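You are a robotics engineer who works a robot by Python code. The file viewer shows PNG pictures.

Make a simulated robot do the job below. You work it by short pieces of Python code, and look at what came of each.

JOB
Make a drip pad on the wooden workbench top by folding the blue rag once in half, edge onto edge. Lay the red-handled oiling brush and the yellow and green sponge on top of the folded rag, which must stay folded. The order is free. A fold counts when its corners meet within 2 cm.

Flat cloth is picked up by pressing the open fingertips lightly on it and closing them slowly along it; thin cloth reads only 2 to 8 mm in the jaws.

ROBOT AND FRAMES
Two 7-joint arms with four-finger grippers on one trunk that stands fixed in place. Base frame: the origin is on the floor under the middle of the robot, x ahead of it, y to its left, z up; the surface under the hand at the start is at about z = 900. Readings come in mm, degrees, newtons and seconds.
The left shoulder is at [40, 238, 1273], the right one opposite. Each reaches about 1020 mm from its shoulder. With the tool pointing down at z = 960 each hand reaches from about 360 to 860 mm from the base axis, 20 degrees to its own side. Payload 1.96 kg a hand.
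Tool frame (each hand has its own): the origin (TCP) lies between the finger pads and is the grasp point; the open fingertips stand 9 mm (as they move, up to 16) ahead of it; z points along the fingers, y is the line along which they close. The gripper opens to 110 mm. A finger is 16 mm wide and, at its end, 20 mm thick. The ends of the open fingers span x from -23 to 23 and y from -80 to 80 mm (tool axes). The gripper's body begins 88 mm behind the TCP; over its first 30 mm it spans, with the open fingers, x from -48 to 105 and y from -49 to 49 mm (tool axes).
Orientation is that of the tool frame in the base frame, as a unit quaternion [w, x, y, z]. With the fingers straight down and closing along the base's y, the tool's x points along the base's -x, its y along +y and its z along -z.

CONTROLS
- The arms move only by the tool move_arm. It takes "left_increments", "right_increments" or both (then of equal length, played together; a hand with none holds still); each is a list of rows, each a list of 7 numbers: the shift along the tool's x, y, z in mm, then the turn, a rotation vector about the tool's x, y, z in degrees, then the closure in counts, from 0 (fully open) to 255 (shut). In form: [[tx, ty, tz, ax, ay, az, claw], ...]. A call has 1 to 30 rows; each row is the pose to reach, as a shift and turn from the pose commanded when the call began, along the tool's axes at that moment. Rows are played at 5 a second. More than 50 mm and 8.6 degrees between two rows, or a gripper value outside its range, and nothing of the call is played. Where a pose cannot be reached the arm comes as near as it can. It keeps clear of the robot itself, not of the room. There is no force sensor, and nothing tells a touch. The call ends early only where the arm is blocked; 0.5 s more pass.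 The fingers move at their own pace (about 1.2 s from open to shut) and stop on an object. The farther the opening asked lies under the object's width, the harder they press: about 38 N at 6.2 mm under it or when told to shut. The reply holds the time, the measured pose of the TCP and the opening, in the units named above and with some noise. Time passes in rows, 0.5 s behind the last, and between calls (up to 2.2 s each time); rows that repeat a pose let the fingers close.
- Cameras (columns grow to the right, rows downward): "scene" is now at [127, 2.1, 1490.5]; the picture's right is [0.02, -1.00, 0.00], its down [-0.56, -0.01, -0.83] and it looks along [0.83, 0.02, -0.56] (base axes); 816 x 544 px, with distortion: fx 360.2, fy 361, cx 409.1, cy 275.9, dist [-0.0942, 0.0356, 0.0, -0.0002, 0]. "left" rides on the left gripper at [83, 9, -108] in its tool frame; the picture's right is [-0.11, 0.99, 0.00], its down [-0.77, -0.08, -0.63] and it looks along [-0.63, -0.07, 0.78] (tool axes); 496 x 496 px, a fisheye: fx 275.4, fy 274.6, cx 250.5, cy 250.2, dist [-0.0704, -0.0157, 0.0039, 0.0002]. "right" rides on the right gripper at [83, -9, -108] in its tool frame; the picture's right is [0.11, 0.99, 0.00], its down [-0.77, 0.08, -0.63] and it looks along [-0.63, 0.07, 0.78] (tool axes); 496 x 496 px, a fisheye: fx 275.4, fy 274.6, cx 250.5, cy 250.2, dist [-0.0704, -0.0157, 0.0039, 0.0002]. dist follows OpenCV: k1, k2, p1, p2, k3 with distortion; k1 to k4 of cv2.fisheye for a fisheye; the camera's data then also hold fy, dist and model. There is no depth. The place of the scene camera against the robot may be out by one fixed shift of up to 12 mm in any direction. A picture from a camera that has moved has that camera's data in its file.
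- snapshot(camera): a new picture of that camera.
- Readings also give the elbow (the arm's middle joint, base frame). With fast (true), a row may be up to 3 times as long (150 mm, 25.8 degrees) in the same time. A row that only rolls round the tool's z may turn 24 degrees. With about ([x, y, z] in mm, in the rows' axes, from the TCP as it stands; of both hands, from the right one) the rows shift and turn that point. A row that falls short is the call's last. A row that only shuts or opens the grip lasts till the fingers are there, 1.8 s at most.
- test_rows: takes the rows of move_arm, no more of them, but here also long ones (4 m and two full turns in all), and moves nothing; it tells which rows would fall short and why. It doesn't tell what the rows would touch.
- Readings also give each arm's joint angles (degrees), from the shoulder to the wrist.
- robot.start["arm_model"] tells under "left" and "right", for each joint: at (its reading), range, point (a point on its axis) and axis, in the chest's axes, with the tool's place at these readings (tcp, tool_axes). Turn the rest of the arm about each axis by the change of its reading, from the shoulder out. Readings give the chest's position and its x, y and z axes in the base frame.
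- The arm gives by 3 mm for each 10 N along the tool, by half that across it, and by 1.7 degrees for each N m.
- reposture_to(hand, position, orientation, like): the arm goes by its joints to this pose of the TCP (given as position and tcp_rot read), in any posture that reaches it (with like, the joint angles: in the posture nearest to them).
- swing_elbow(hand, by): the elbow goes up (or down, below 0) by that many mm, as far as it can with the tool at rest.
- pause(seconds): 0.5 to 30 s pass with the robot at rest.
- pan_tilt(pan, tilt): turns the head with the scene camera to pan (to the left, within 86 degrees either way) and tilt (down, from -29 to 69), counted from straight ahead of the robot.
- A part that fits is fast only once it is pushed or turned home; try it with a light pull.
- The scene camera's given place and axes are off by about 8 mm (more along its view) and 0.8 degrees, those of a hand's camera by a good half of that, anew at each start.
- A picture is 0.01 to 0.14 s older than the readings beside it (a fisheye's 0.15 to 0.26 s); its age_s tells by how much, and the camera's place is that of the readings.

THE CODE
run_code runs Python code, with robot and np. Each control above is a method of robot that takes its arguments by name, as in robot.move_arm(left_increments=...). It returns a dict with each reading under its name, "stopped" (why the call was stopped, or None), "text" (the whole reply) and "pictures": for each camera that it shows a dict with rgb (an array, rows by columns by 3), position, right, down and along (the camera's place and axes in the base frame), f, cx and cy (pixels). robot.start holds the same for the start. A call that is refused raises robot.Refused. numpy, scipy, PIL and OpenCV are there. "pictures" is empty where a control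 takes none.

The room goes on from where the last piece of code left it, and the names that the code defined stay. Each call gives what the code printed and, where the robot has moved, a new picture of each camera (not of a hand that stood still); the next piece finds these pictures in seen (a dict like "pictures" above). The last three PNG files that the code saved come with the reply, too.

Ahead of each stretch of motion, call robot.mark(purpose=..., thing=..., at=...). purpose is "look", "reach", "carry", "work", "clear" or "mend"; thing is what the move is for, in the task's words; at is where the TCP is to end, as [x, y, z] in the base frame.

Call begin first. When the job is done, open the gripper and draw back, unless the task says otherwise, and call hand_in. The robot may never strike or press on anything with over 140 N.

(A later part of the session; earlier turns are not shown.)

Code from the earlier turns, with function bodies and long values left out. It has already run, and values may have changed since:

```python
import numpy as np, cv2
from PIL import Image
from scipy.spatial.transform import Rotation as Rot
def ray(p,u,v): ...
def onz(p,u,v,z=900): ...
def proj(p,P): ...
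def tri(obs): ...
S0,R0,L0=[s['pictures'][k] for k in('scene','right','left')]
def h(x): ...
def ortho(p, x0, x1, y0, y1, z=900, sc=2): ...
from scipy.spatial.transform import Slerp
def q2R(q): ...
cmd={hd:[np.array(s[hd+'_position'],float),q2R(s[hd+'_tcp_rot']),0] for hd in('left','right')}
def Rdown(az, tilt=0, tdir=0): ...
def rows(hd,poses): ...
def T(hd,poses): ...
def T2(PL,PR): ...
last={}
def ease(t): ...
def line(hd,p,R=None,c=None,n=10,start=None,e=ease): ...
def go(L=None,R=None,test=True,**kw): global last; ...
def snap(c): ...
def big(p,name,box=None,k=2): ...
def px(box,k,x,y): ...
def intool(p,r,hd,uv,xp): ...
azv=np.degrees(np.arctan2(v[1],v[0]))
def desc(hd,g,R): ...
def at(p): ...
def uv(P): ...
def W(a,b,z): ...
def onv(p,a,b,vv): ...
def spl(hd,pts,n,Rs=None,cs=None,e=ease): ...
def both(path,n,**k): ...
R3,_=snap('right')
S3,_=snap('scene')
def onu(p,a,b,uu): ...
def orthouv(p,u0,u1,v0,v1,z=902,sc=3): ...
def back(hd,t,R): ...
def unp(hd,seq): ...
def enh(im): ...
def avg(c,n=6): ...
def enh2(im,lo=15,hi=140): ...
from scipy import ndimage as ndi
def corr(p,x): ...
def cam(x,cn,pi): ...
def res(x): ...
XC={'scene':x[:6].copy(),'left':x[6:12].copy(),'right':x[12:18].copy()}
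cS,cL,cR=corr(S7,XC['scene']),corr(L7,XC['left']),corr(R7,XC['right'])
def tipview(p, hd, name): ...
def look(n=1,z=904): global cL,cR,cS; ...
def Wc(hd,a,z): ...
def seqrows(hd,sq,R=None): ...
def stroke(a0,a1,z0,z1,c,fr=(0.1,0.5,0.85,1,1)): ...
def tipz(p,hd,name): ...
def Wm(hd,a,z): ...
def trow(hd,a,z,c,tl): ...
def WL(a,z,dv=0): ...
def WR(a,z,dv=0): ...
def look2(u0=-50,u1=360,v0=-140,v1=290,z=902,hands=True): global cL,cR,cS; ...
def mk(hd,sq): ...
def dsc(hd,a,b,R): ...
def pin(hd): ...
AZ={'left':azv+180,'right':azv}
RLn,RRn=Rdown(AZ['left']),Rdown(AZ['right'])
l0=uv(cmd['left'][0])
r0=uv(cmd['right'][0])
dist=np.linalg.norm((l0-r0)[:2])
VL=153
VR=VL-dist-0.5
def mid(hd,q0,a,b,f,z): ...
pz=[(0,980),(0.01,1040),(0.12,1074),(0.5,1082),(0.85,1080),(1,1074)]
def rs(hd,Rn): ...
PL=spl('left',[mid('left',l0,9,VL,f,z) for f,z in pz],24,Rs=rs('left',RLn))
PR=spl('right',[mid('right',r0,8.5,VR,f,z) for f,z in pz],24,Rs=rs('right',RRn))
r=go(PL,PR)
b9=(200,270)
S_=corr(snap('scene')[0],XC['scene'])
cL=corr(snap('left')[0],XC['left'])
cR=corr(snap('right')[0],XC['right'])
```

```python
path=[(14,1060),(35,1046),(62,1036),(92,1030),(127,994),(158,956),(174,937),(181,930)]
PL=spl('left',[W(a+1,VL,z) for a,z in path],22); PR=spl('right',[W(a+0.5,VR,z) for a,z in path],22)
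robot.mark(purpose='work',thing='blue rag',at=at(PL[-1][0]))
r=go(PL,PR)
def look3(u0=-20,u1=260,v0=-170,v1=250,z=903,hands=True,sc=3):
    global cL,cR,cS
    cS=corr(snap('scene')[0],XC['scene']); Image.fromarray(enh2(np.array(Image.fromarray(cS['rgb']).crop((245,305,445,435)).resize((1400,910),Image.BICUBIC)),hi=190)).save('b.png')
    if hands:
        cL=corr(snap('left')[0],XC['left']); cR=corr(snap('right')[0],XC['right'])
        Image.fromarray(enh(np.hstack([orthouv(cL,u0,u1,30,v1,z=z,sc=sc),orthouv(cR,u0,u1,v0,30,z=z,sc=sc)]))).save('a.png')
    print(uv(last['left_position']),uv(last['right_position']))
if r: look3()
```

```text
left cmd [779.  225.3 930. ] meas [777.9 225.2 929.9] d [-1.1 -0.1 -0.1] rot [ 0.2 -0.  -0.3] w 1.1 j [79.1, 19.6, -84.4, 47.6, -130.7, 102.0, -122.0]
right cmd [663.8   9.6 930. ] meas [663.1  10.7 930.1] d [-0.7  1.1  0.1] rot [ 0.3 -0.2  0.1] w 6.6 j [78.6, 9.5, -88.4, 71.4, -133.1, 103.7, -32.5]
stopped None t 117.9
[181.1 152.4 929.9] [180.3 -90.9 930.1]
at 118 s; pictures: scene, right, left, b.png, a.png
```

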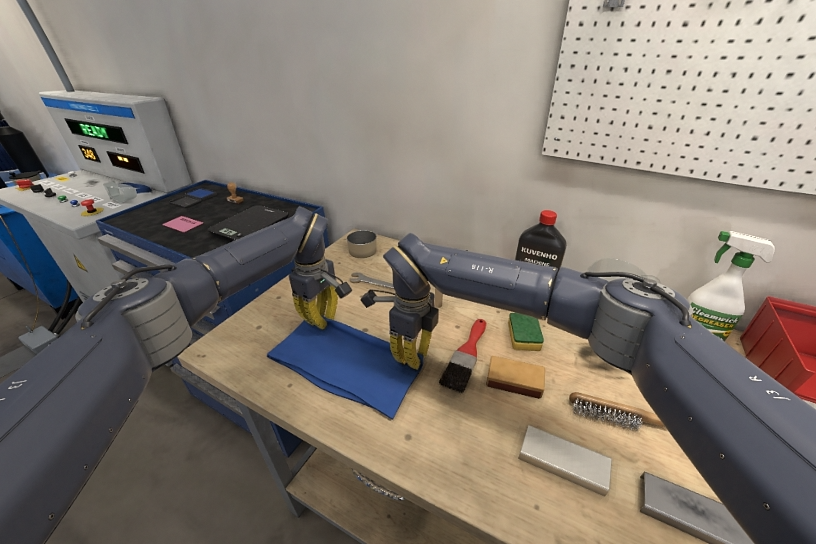

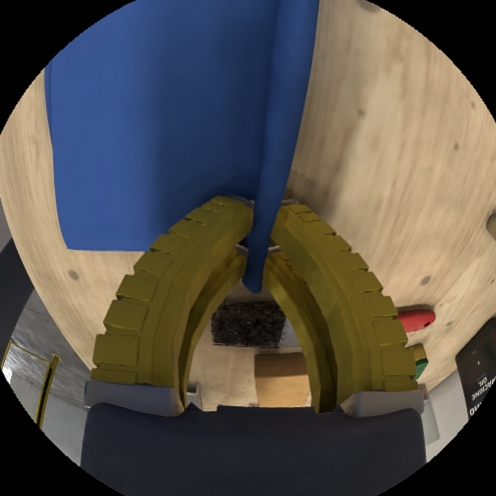

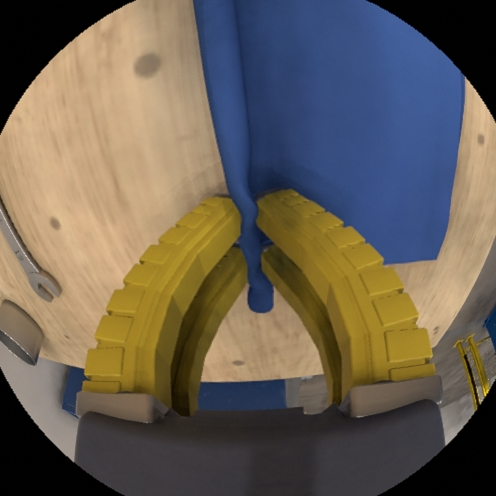

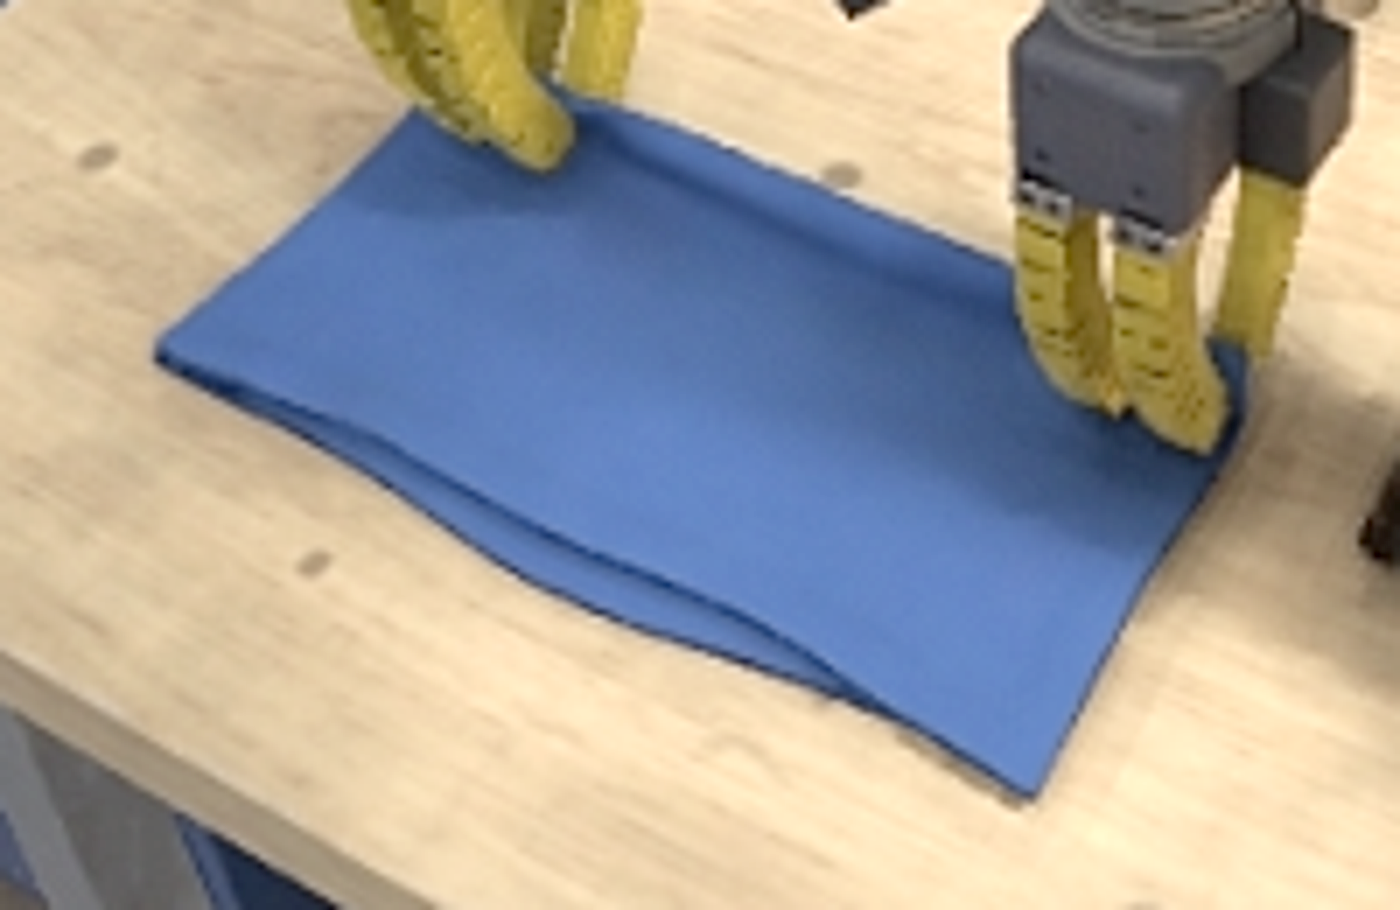

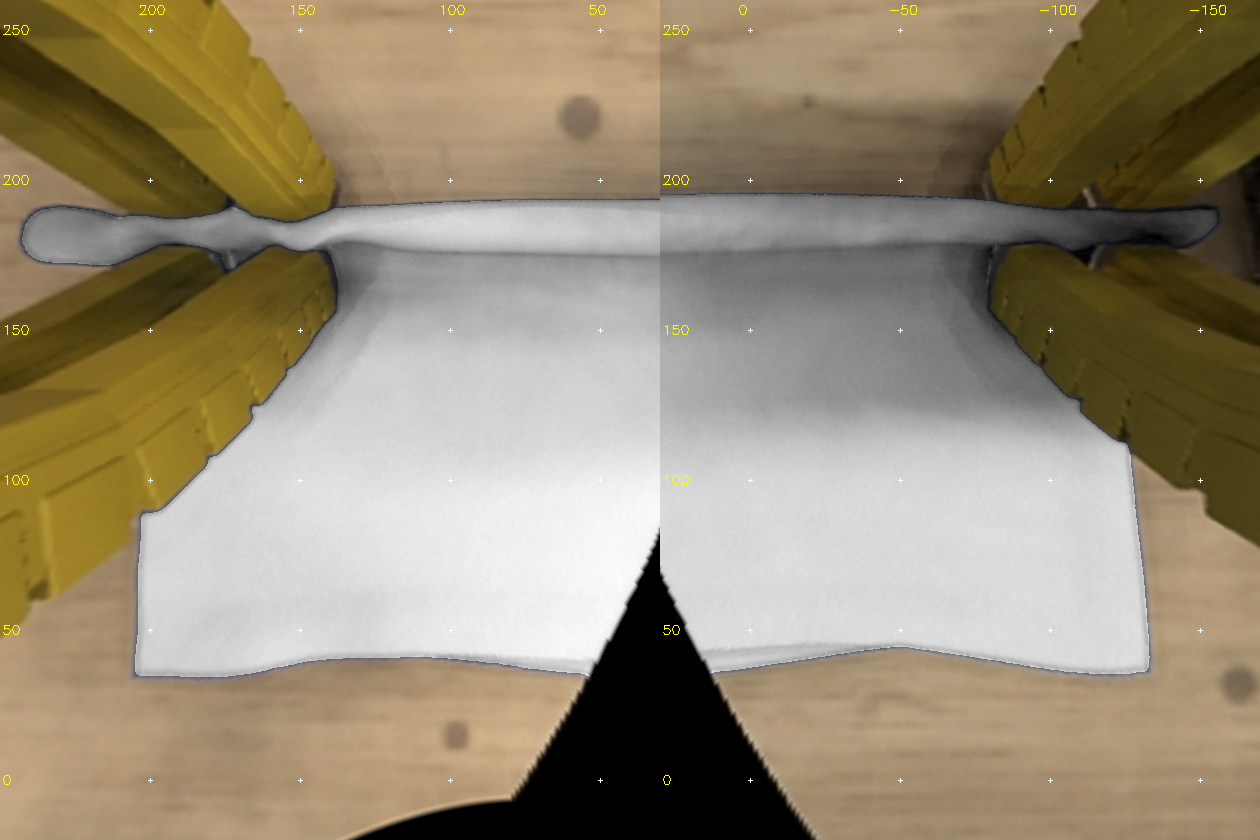

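```python
S_=corr(avg('scene',4),XC['scene'])
Image.fromarray(enh2(np.array(Image.fromarray(S_['rgb']).crop((350,365,430,425)).resize((1440,1080),Image.LANCZOS)),hi=200)).save('a.png')
Image.fromarray(enh2(orthouv(S_,10,130,-150,230,z=902,sc=4),hi=200)).save('b.png')
```

```text
at 118 s; pictures: a.png, b.png
```

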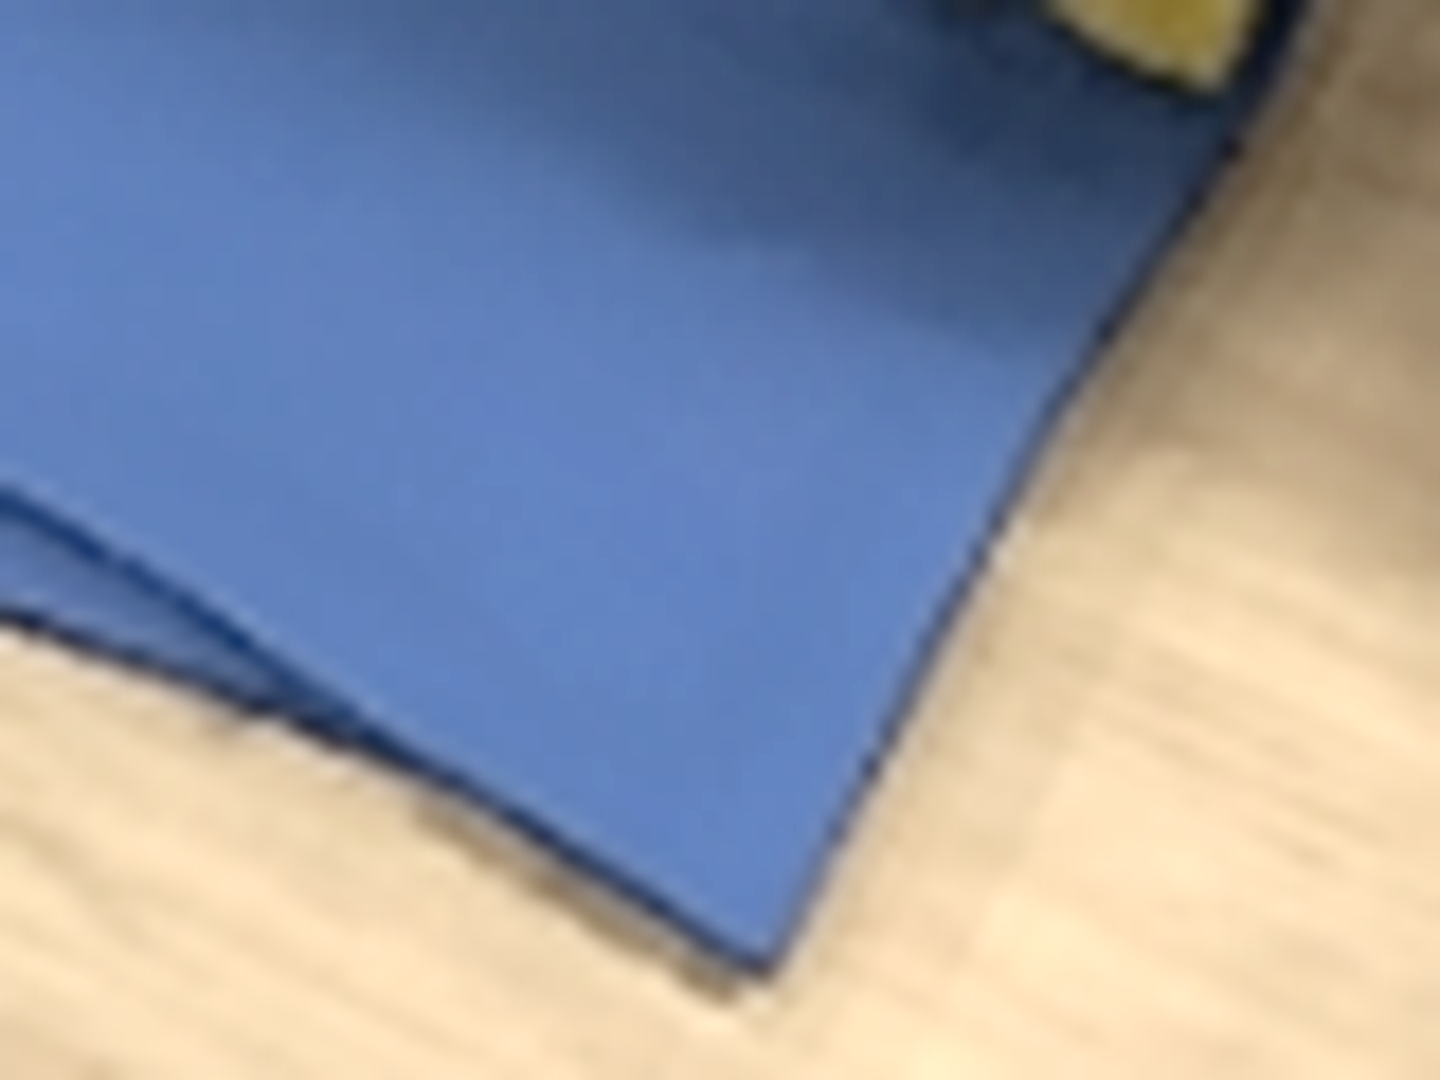

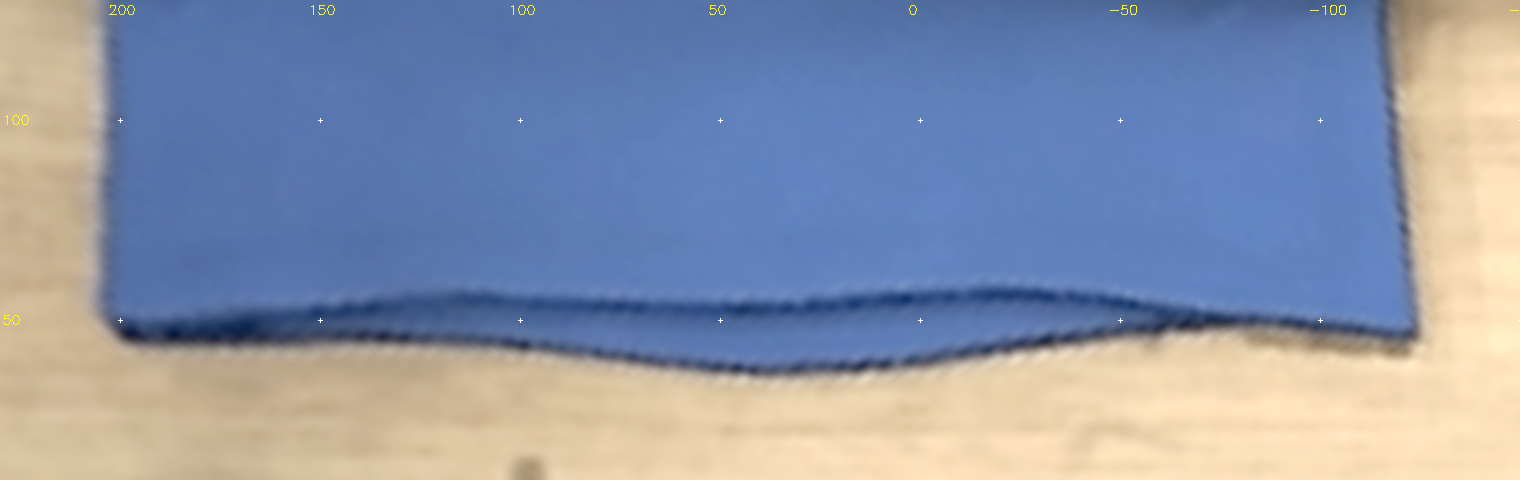

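```python
c3S=corr(S3,XC['scene']); c3R=corr(R3,XC['right']); c0R=corr(R0,XC['right']); c0L=corr(L0,XC['left'])
for z in(925,930,935):
    Image.fromarray(np.hstack([orthouv(p,300,490,-370,-210,z=z,sc=2.4) for p in(c3S,c3R,c0L,c0R)])).save(f'sp{z}.png')
Image.fromarray(np.vstack([np.array(Image.open(f'sp{z}.png')) for z in(925,930,935)])).save('a.png')
Image.fromarray(np.vstack([np.hstack([orthouv(p,140,410,-270,-130,z=z,sc=2.4) for p in(c3S,c3R,c0L,c0R)]) for z in(908,916)])).save('b.png')
def mask_sp(p,X):
    q=proj(p,X)[0]; im=p['rgb'].astype(int); m=(im[...,1]>im[...,0]+20)&(im[...,1]>im[...,2]+10)
    l,n=ndi.label(m); k=l[int(round(q[1])),int(round(q[0]))]; ys,xs=np.nonzero(l==k); return xs,ys
for z in(924,928,932,936):
    o=[]
    for p in(c3S,c3R,c0L):
        xs,ys=mask_sp(p,W(395,-280,930)); P=np.array([uv(onz(p,a,b,z))[:2] for a,b in zip(xs,ys)],np.float32); (cx,cy),(w_,h_),an=cv2.minAreaRect(P); o.append(np.array([cx,cy,w_,h_,an]))
    print(z,*o)
```

```text
924 [ 386.7 -283.    93.9   62.8   23.4] [ 384.5 -285.2   92.7   64.2   23.5] [ 388.8 -286.8   93.1   60.8   23.5]
928 [ 382.  -283.4   93.3   62.3   23.4] [ 380.4 -281.7   91.7   63.5   23.5] [ 382.  -283.6   91.9   60.    23.5]
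932 [ 377.3 -283.8   92.6   61.9   23.4] [ 376.2 -278.2   90.7   62.8   23.5] [ 375.2 -280.4   90.7   59.2   23.5]
936 [ 372.6 -284.2   92.    61.5   23.4] [ 372.  -274.6   89.8   62.1   23.5] [ 368.4 -277.3   89.5   58.5   23.5]
at 118 s; pictures: sp935.png, a.png, b.png
```

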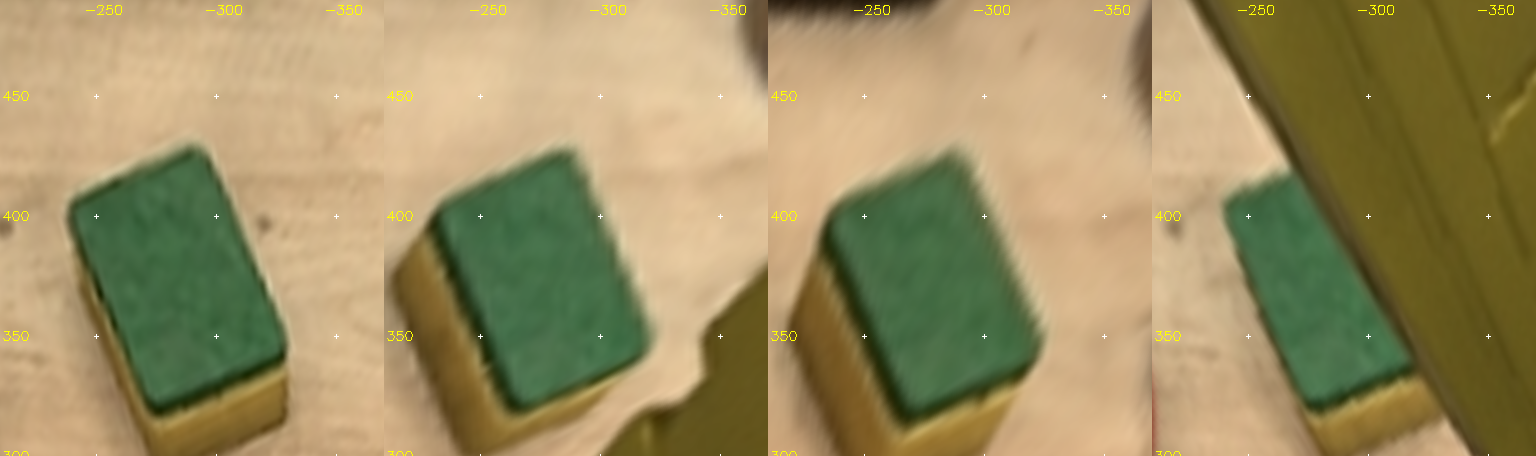

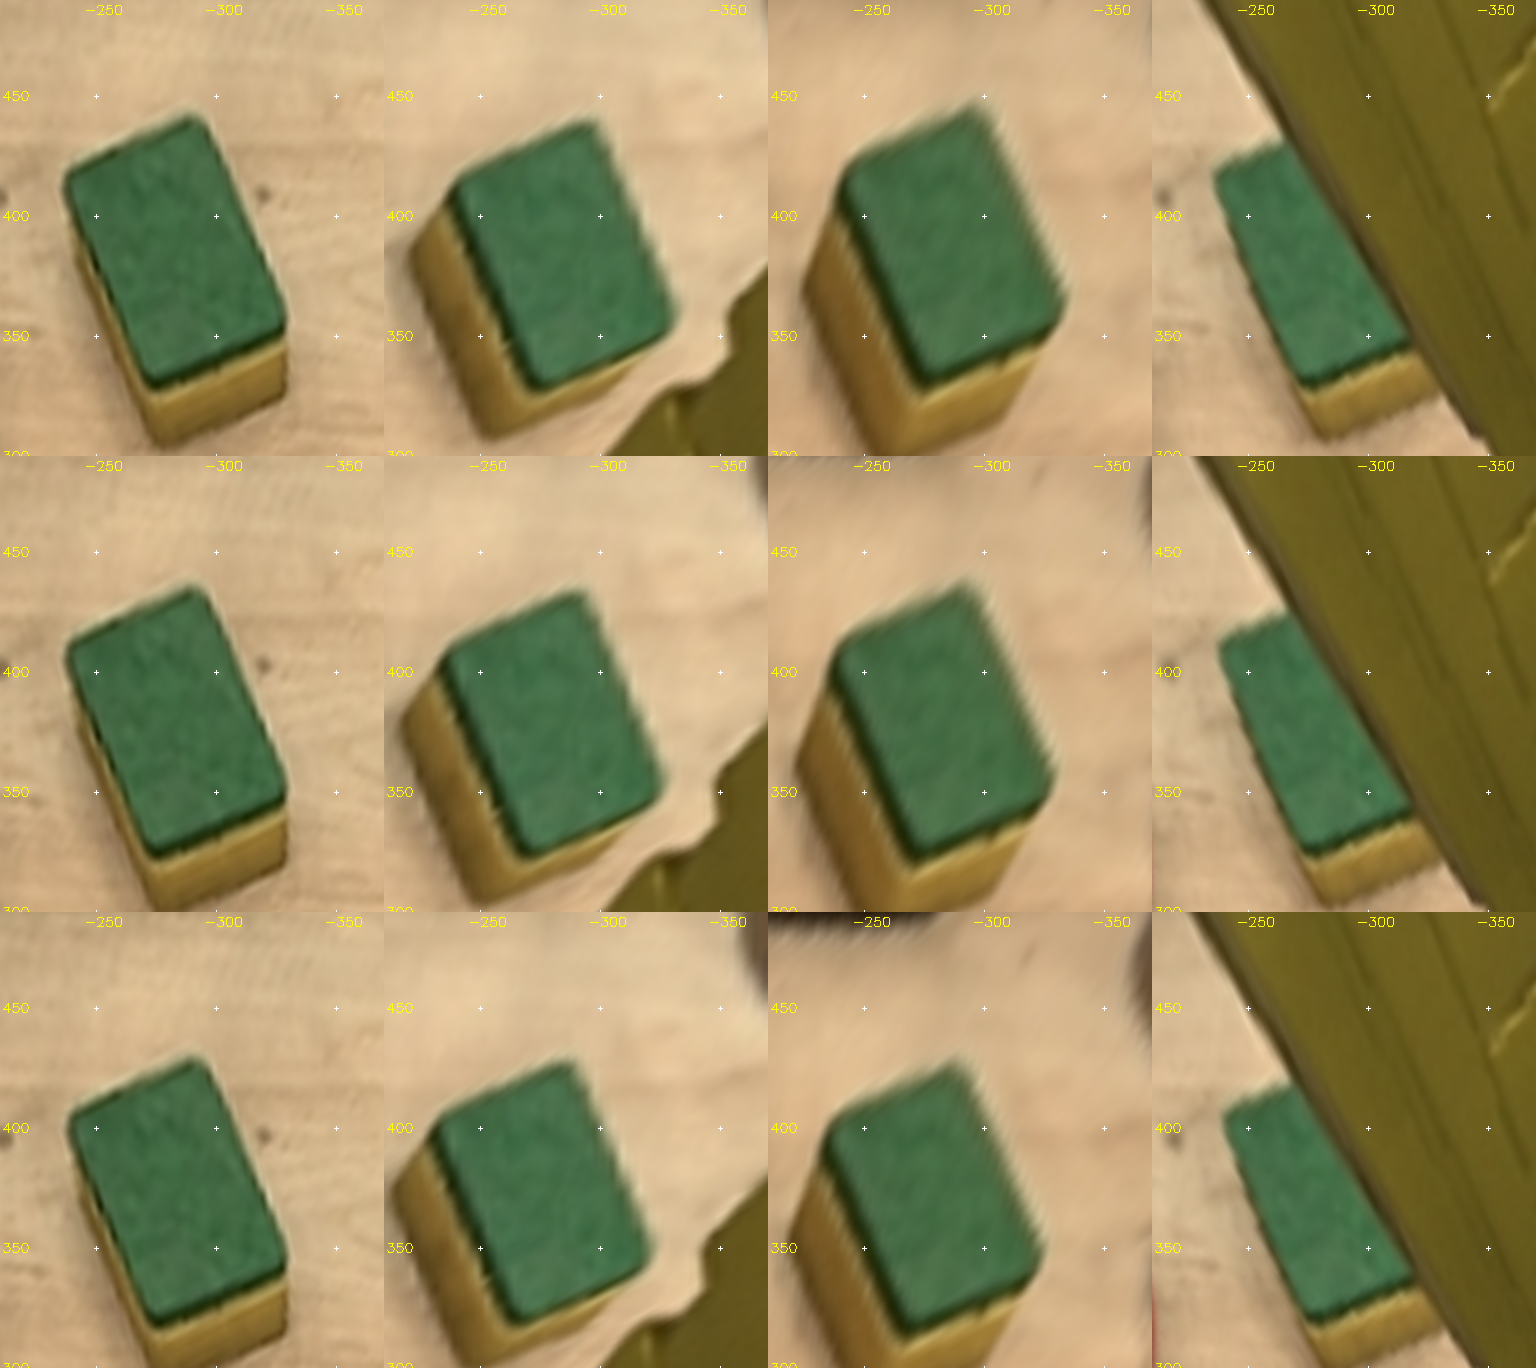

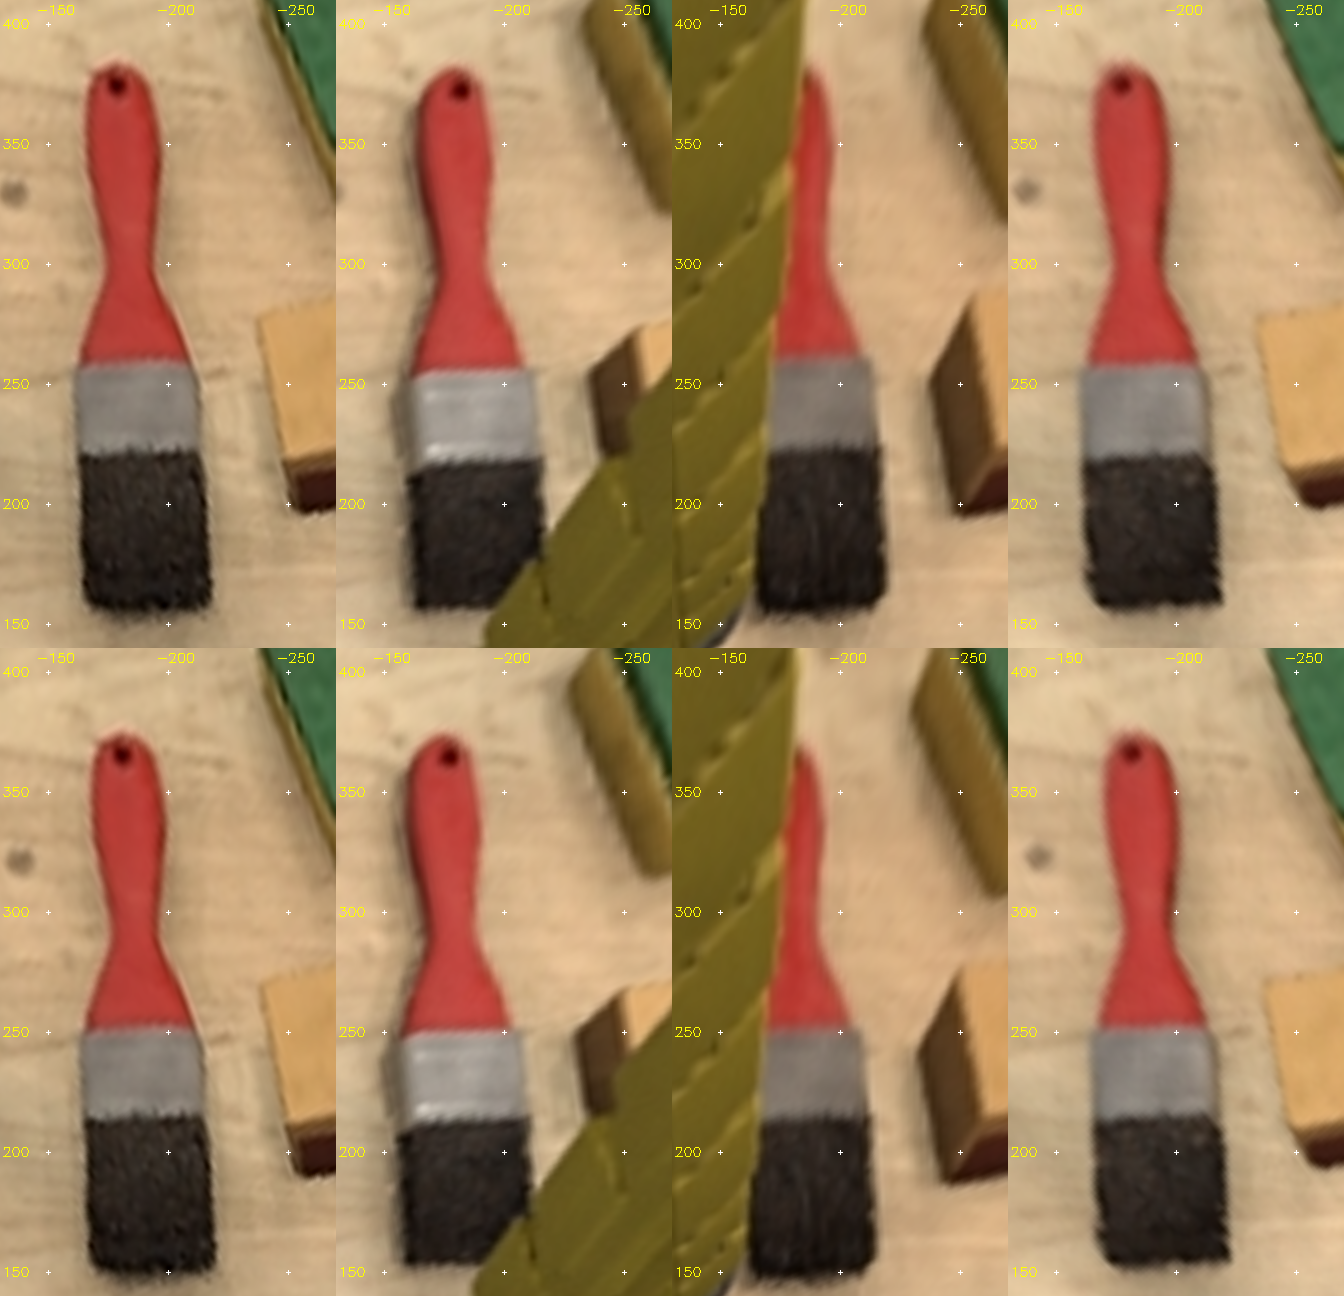

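```python
import inspect
for hd in ('left','right'):
    print(hd, uv(cmd[hd][0]), cmd[hd][2], cmd[hd][1].as_matrix().round(3))
look3()
```

```text
left [182. 153. 930.] 255 [[-0.5 -0.9 -0. ]
 [-0.9  0.5  0. ]
 [ 0.   0.  -1. ]]
right [181.5 -91.5 930. ] 255 [[ 0.5  0.9  0. ]
 [ 0.9 -0.5  0. ]
 [ 0.   0.  -1. ]]
[181.1 152.4 929.9] [180.3 -90.9 930.1]
at 118 s; pictures: b.png, a.png
```

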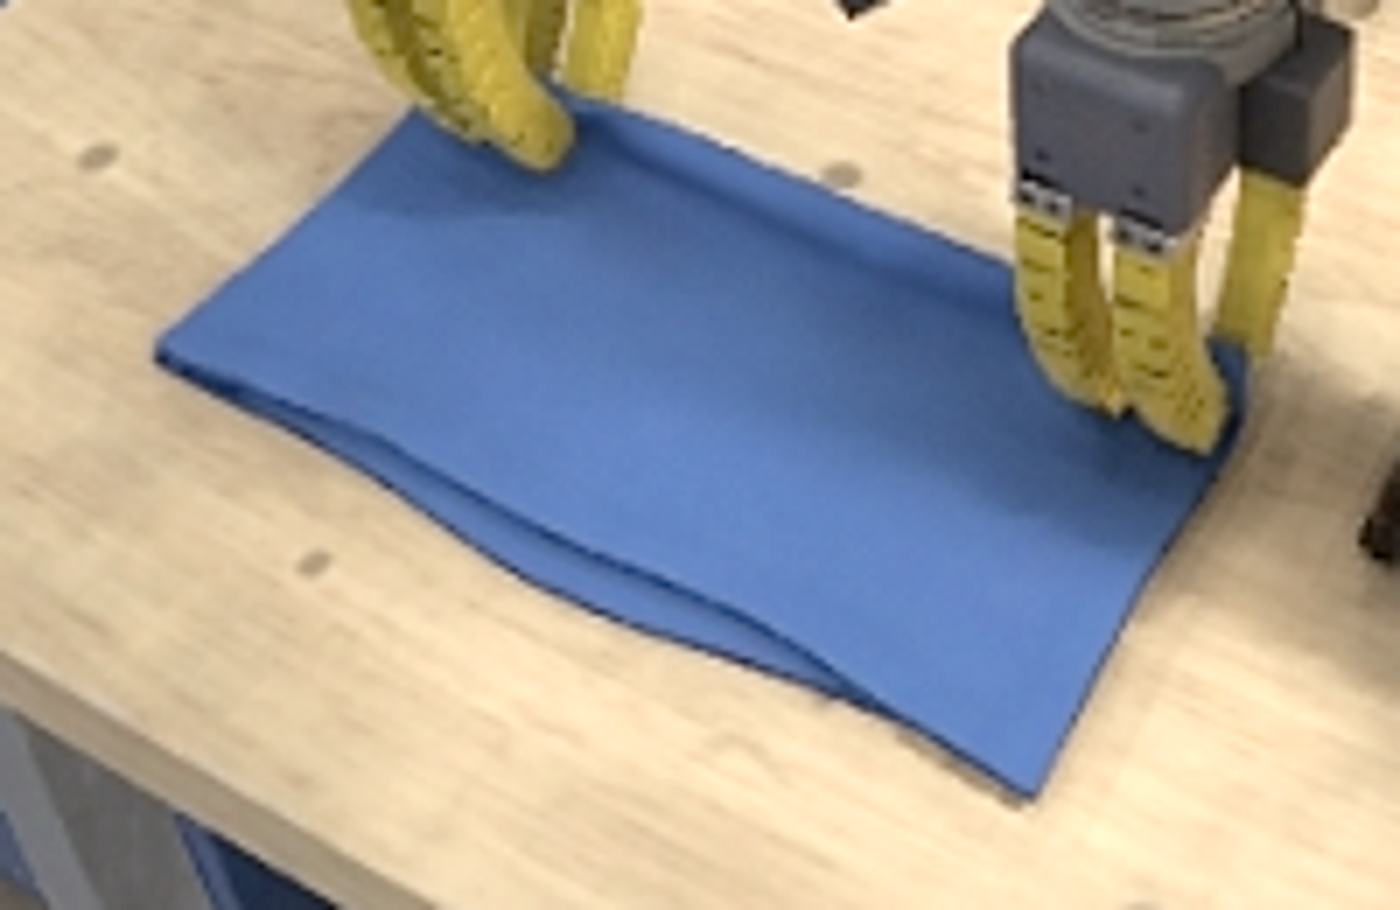

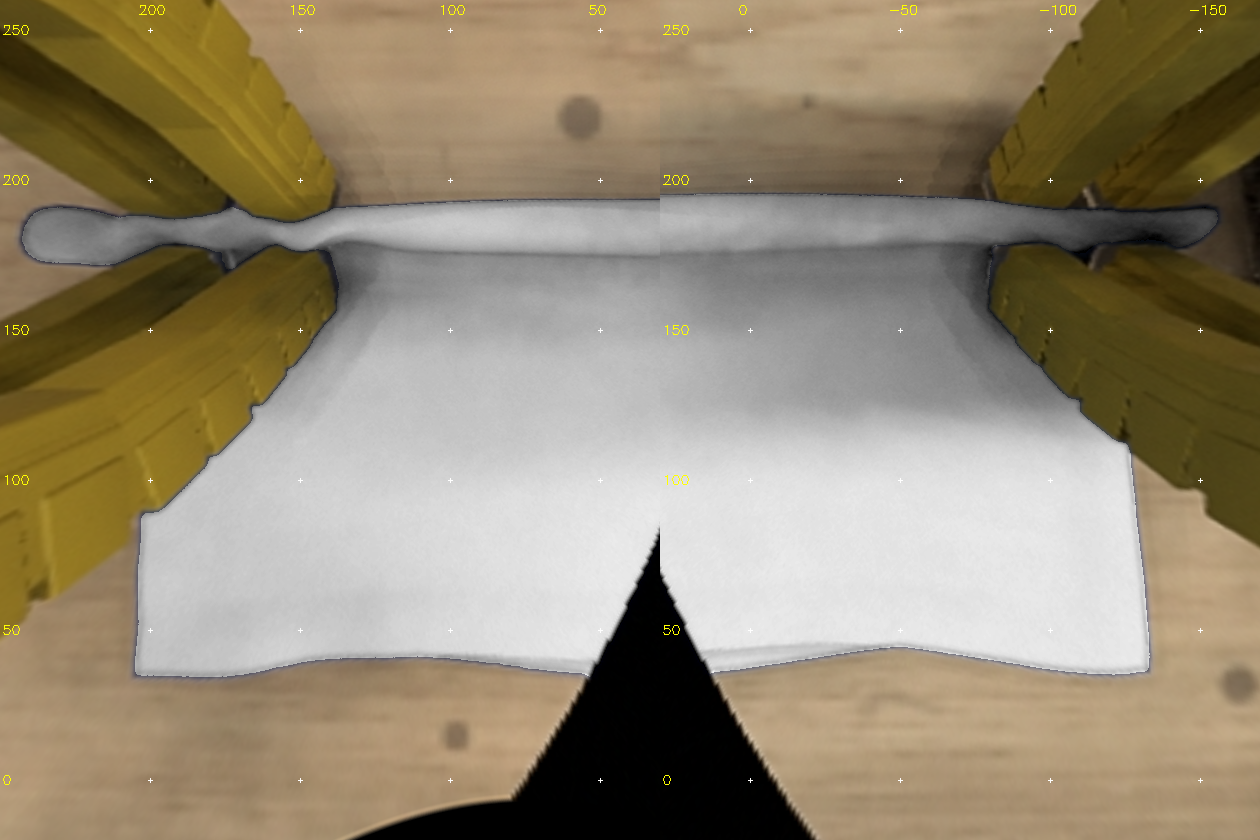

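```python
robot.mark(purpose='clear',thing='blue rag',at=at(W(186,VR,1010)))
c=58
PL=[(cmd['left'][0],cmd['left'][1],c)]; PR=[(cmd['right'][0],cmd['right'][1],c)]
PL+=line('left',W(186,VL,1010),n=6,start=PL[-1]); PR+=line('right',W(186,VR,1010),n=6,start=PR[-1])
go(PL,PR)
look3()
```

```text
left cmd [ 782.5  223.4 1010. ] meas [ 779.8  224.1 1010.1] d [-2.7  0.7  0.1] rot [ 0.2 -0.  -0.3] w 85.3 j [86.1, 20.5, -86.8, 49.8, -128.8, 108.2, -123.6]
right cmd [ 667.8    7.5 1010. ] meas [ 665.4    6.6 1011.3] d [-2.4 -0.9  1.3] rot [ 0.3 -0.2  0.1] w 86.1 j [85.8, 10.3, -88.2, 73.3, -129.2, 108.8, -34.1]
stopped None t 120.7
[ 183.3  152.3 1010.1] [ 184.3  -93.4 1011.3]
at 121 s; pictures: scene, right, left, b.png, a.png
```

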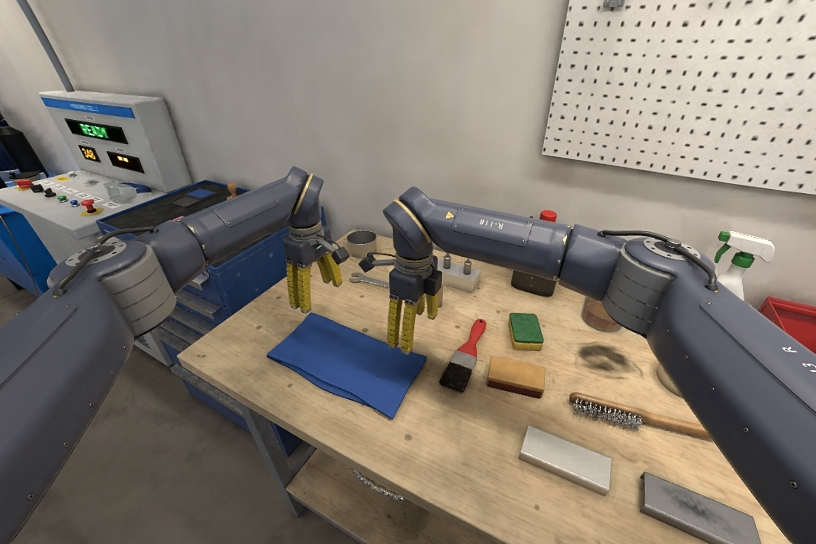

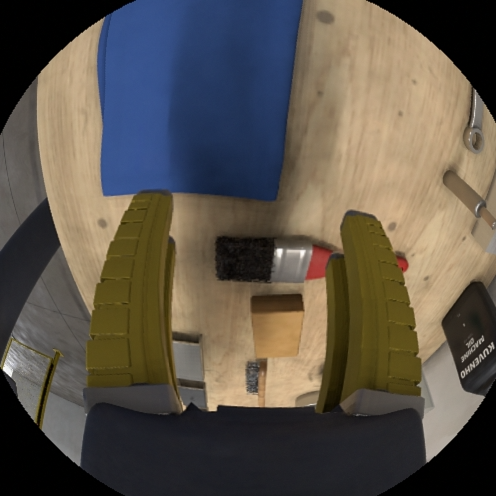

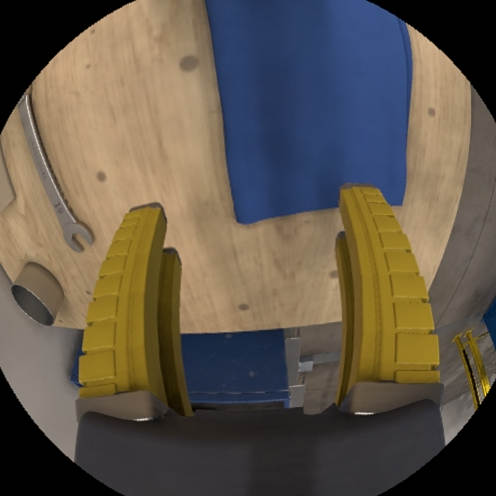

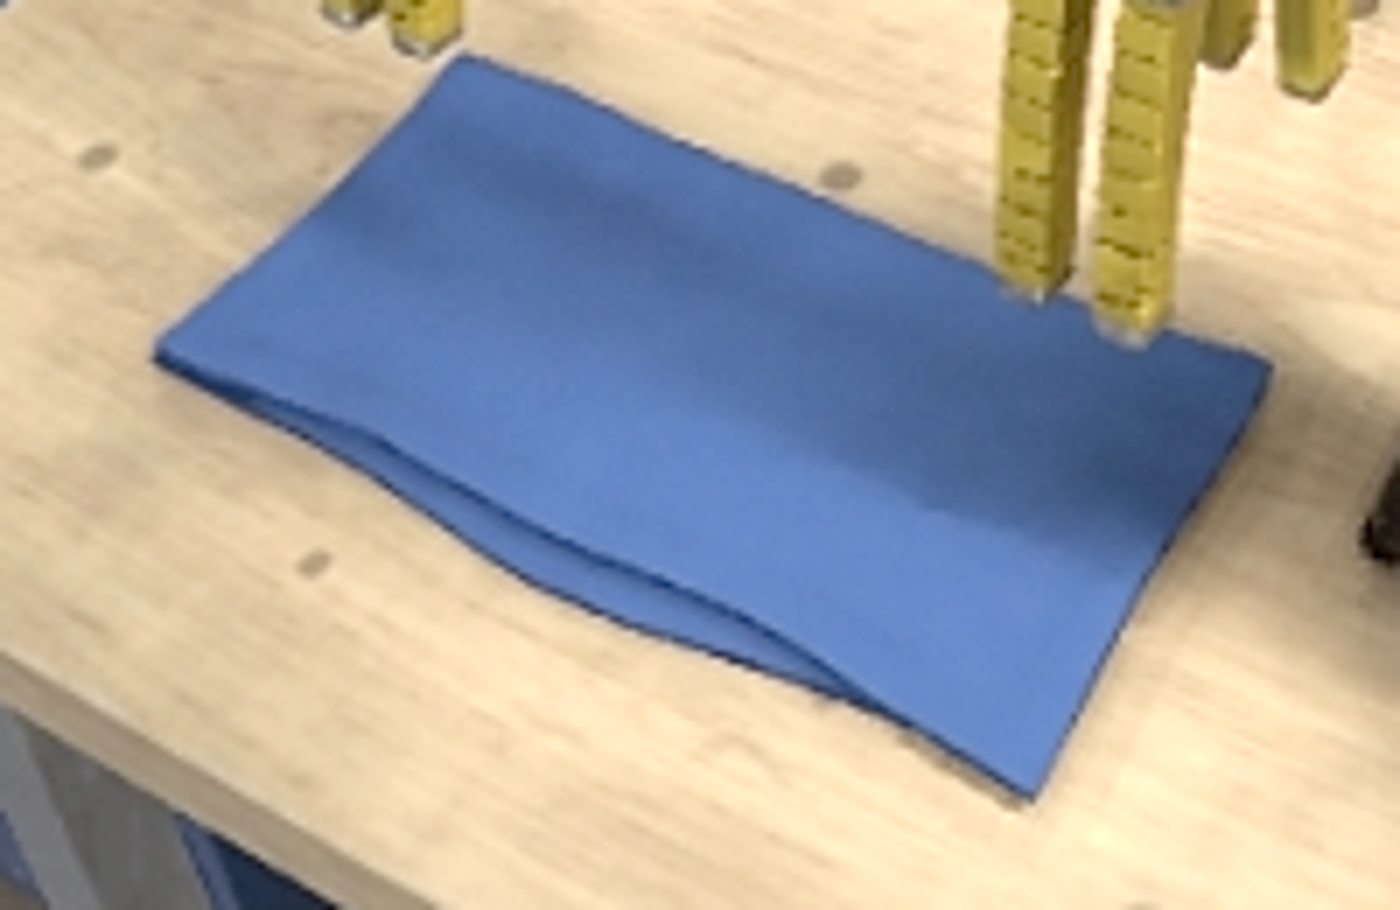

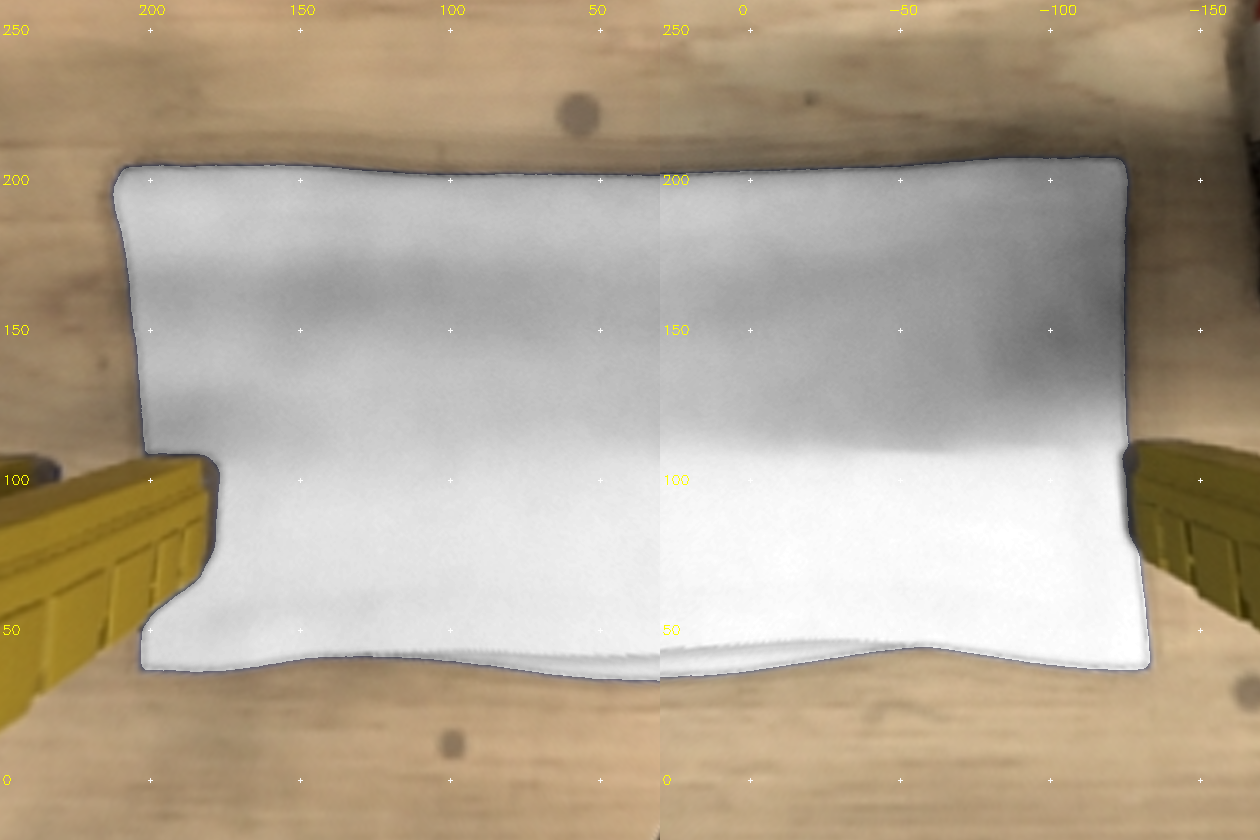

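```python
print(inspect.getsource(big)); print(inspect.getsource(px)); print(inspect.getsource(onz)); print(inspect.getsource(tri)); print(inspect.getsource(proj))
Image.fromarray(cS['rgb']).crop((420,190,680,410)).resize((1300,1100),Image.BICUBIC).save('a.png')
Image.fromarray(cR['rgb']).crop((296,130,496,430)).resize((800,1200),Image.BICUBIC).save('b.png')
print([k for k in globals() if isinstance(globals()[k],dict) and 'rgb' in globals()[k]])
```

```text
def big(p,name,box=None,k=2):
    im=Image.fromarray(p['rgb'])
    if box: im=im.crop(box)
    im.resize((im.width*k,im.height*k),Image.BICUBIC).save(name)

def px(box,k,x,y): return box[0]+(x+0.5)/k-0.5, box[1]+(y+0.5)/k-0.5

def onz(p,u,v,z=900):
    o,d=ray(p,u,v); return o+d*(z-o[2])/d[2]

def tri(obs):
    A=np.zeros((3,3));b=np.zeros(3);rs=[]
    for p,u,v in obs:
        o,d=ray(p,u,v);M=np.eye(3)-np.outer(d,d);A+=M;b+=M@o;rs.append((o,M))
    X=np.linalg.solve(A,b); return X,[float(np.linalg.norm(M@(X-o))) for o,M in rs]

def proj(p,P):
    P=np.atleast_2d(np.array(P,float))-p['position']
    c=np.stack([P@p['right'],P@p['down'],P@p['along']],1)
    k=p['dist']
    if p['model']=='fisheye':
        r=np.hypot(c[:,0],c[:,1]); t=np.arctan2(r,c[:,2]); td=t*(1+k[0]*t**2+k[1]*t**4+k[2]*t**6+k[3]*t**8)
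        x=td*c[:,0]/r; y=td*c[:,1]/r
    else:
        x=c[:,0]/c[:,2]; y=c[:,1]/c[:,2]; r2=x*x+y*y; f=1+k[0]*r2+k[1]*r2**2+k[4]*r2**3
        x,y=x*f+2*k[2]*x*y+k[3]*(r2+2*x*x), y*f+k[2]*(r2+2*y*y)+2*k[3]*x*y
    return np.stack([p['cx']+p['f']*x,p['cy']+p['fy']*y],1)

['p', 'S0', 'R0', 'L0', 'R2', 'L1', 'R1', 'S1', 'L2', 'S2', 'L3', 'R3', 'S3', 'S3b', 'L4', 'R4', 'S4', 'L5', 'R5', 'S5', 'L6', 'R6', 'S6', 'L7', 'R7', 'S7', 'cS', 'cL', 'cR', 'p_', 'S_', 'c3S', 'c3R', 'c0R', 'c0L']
at 121 s; pictures: a.png, b.png
```

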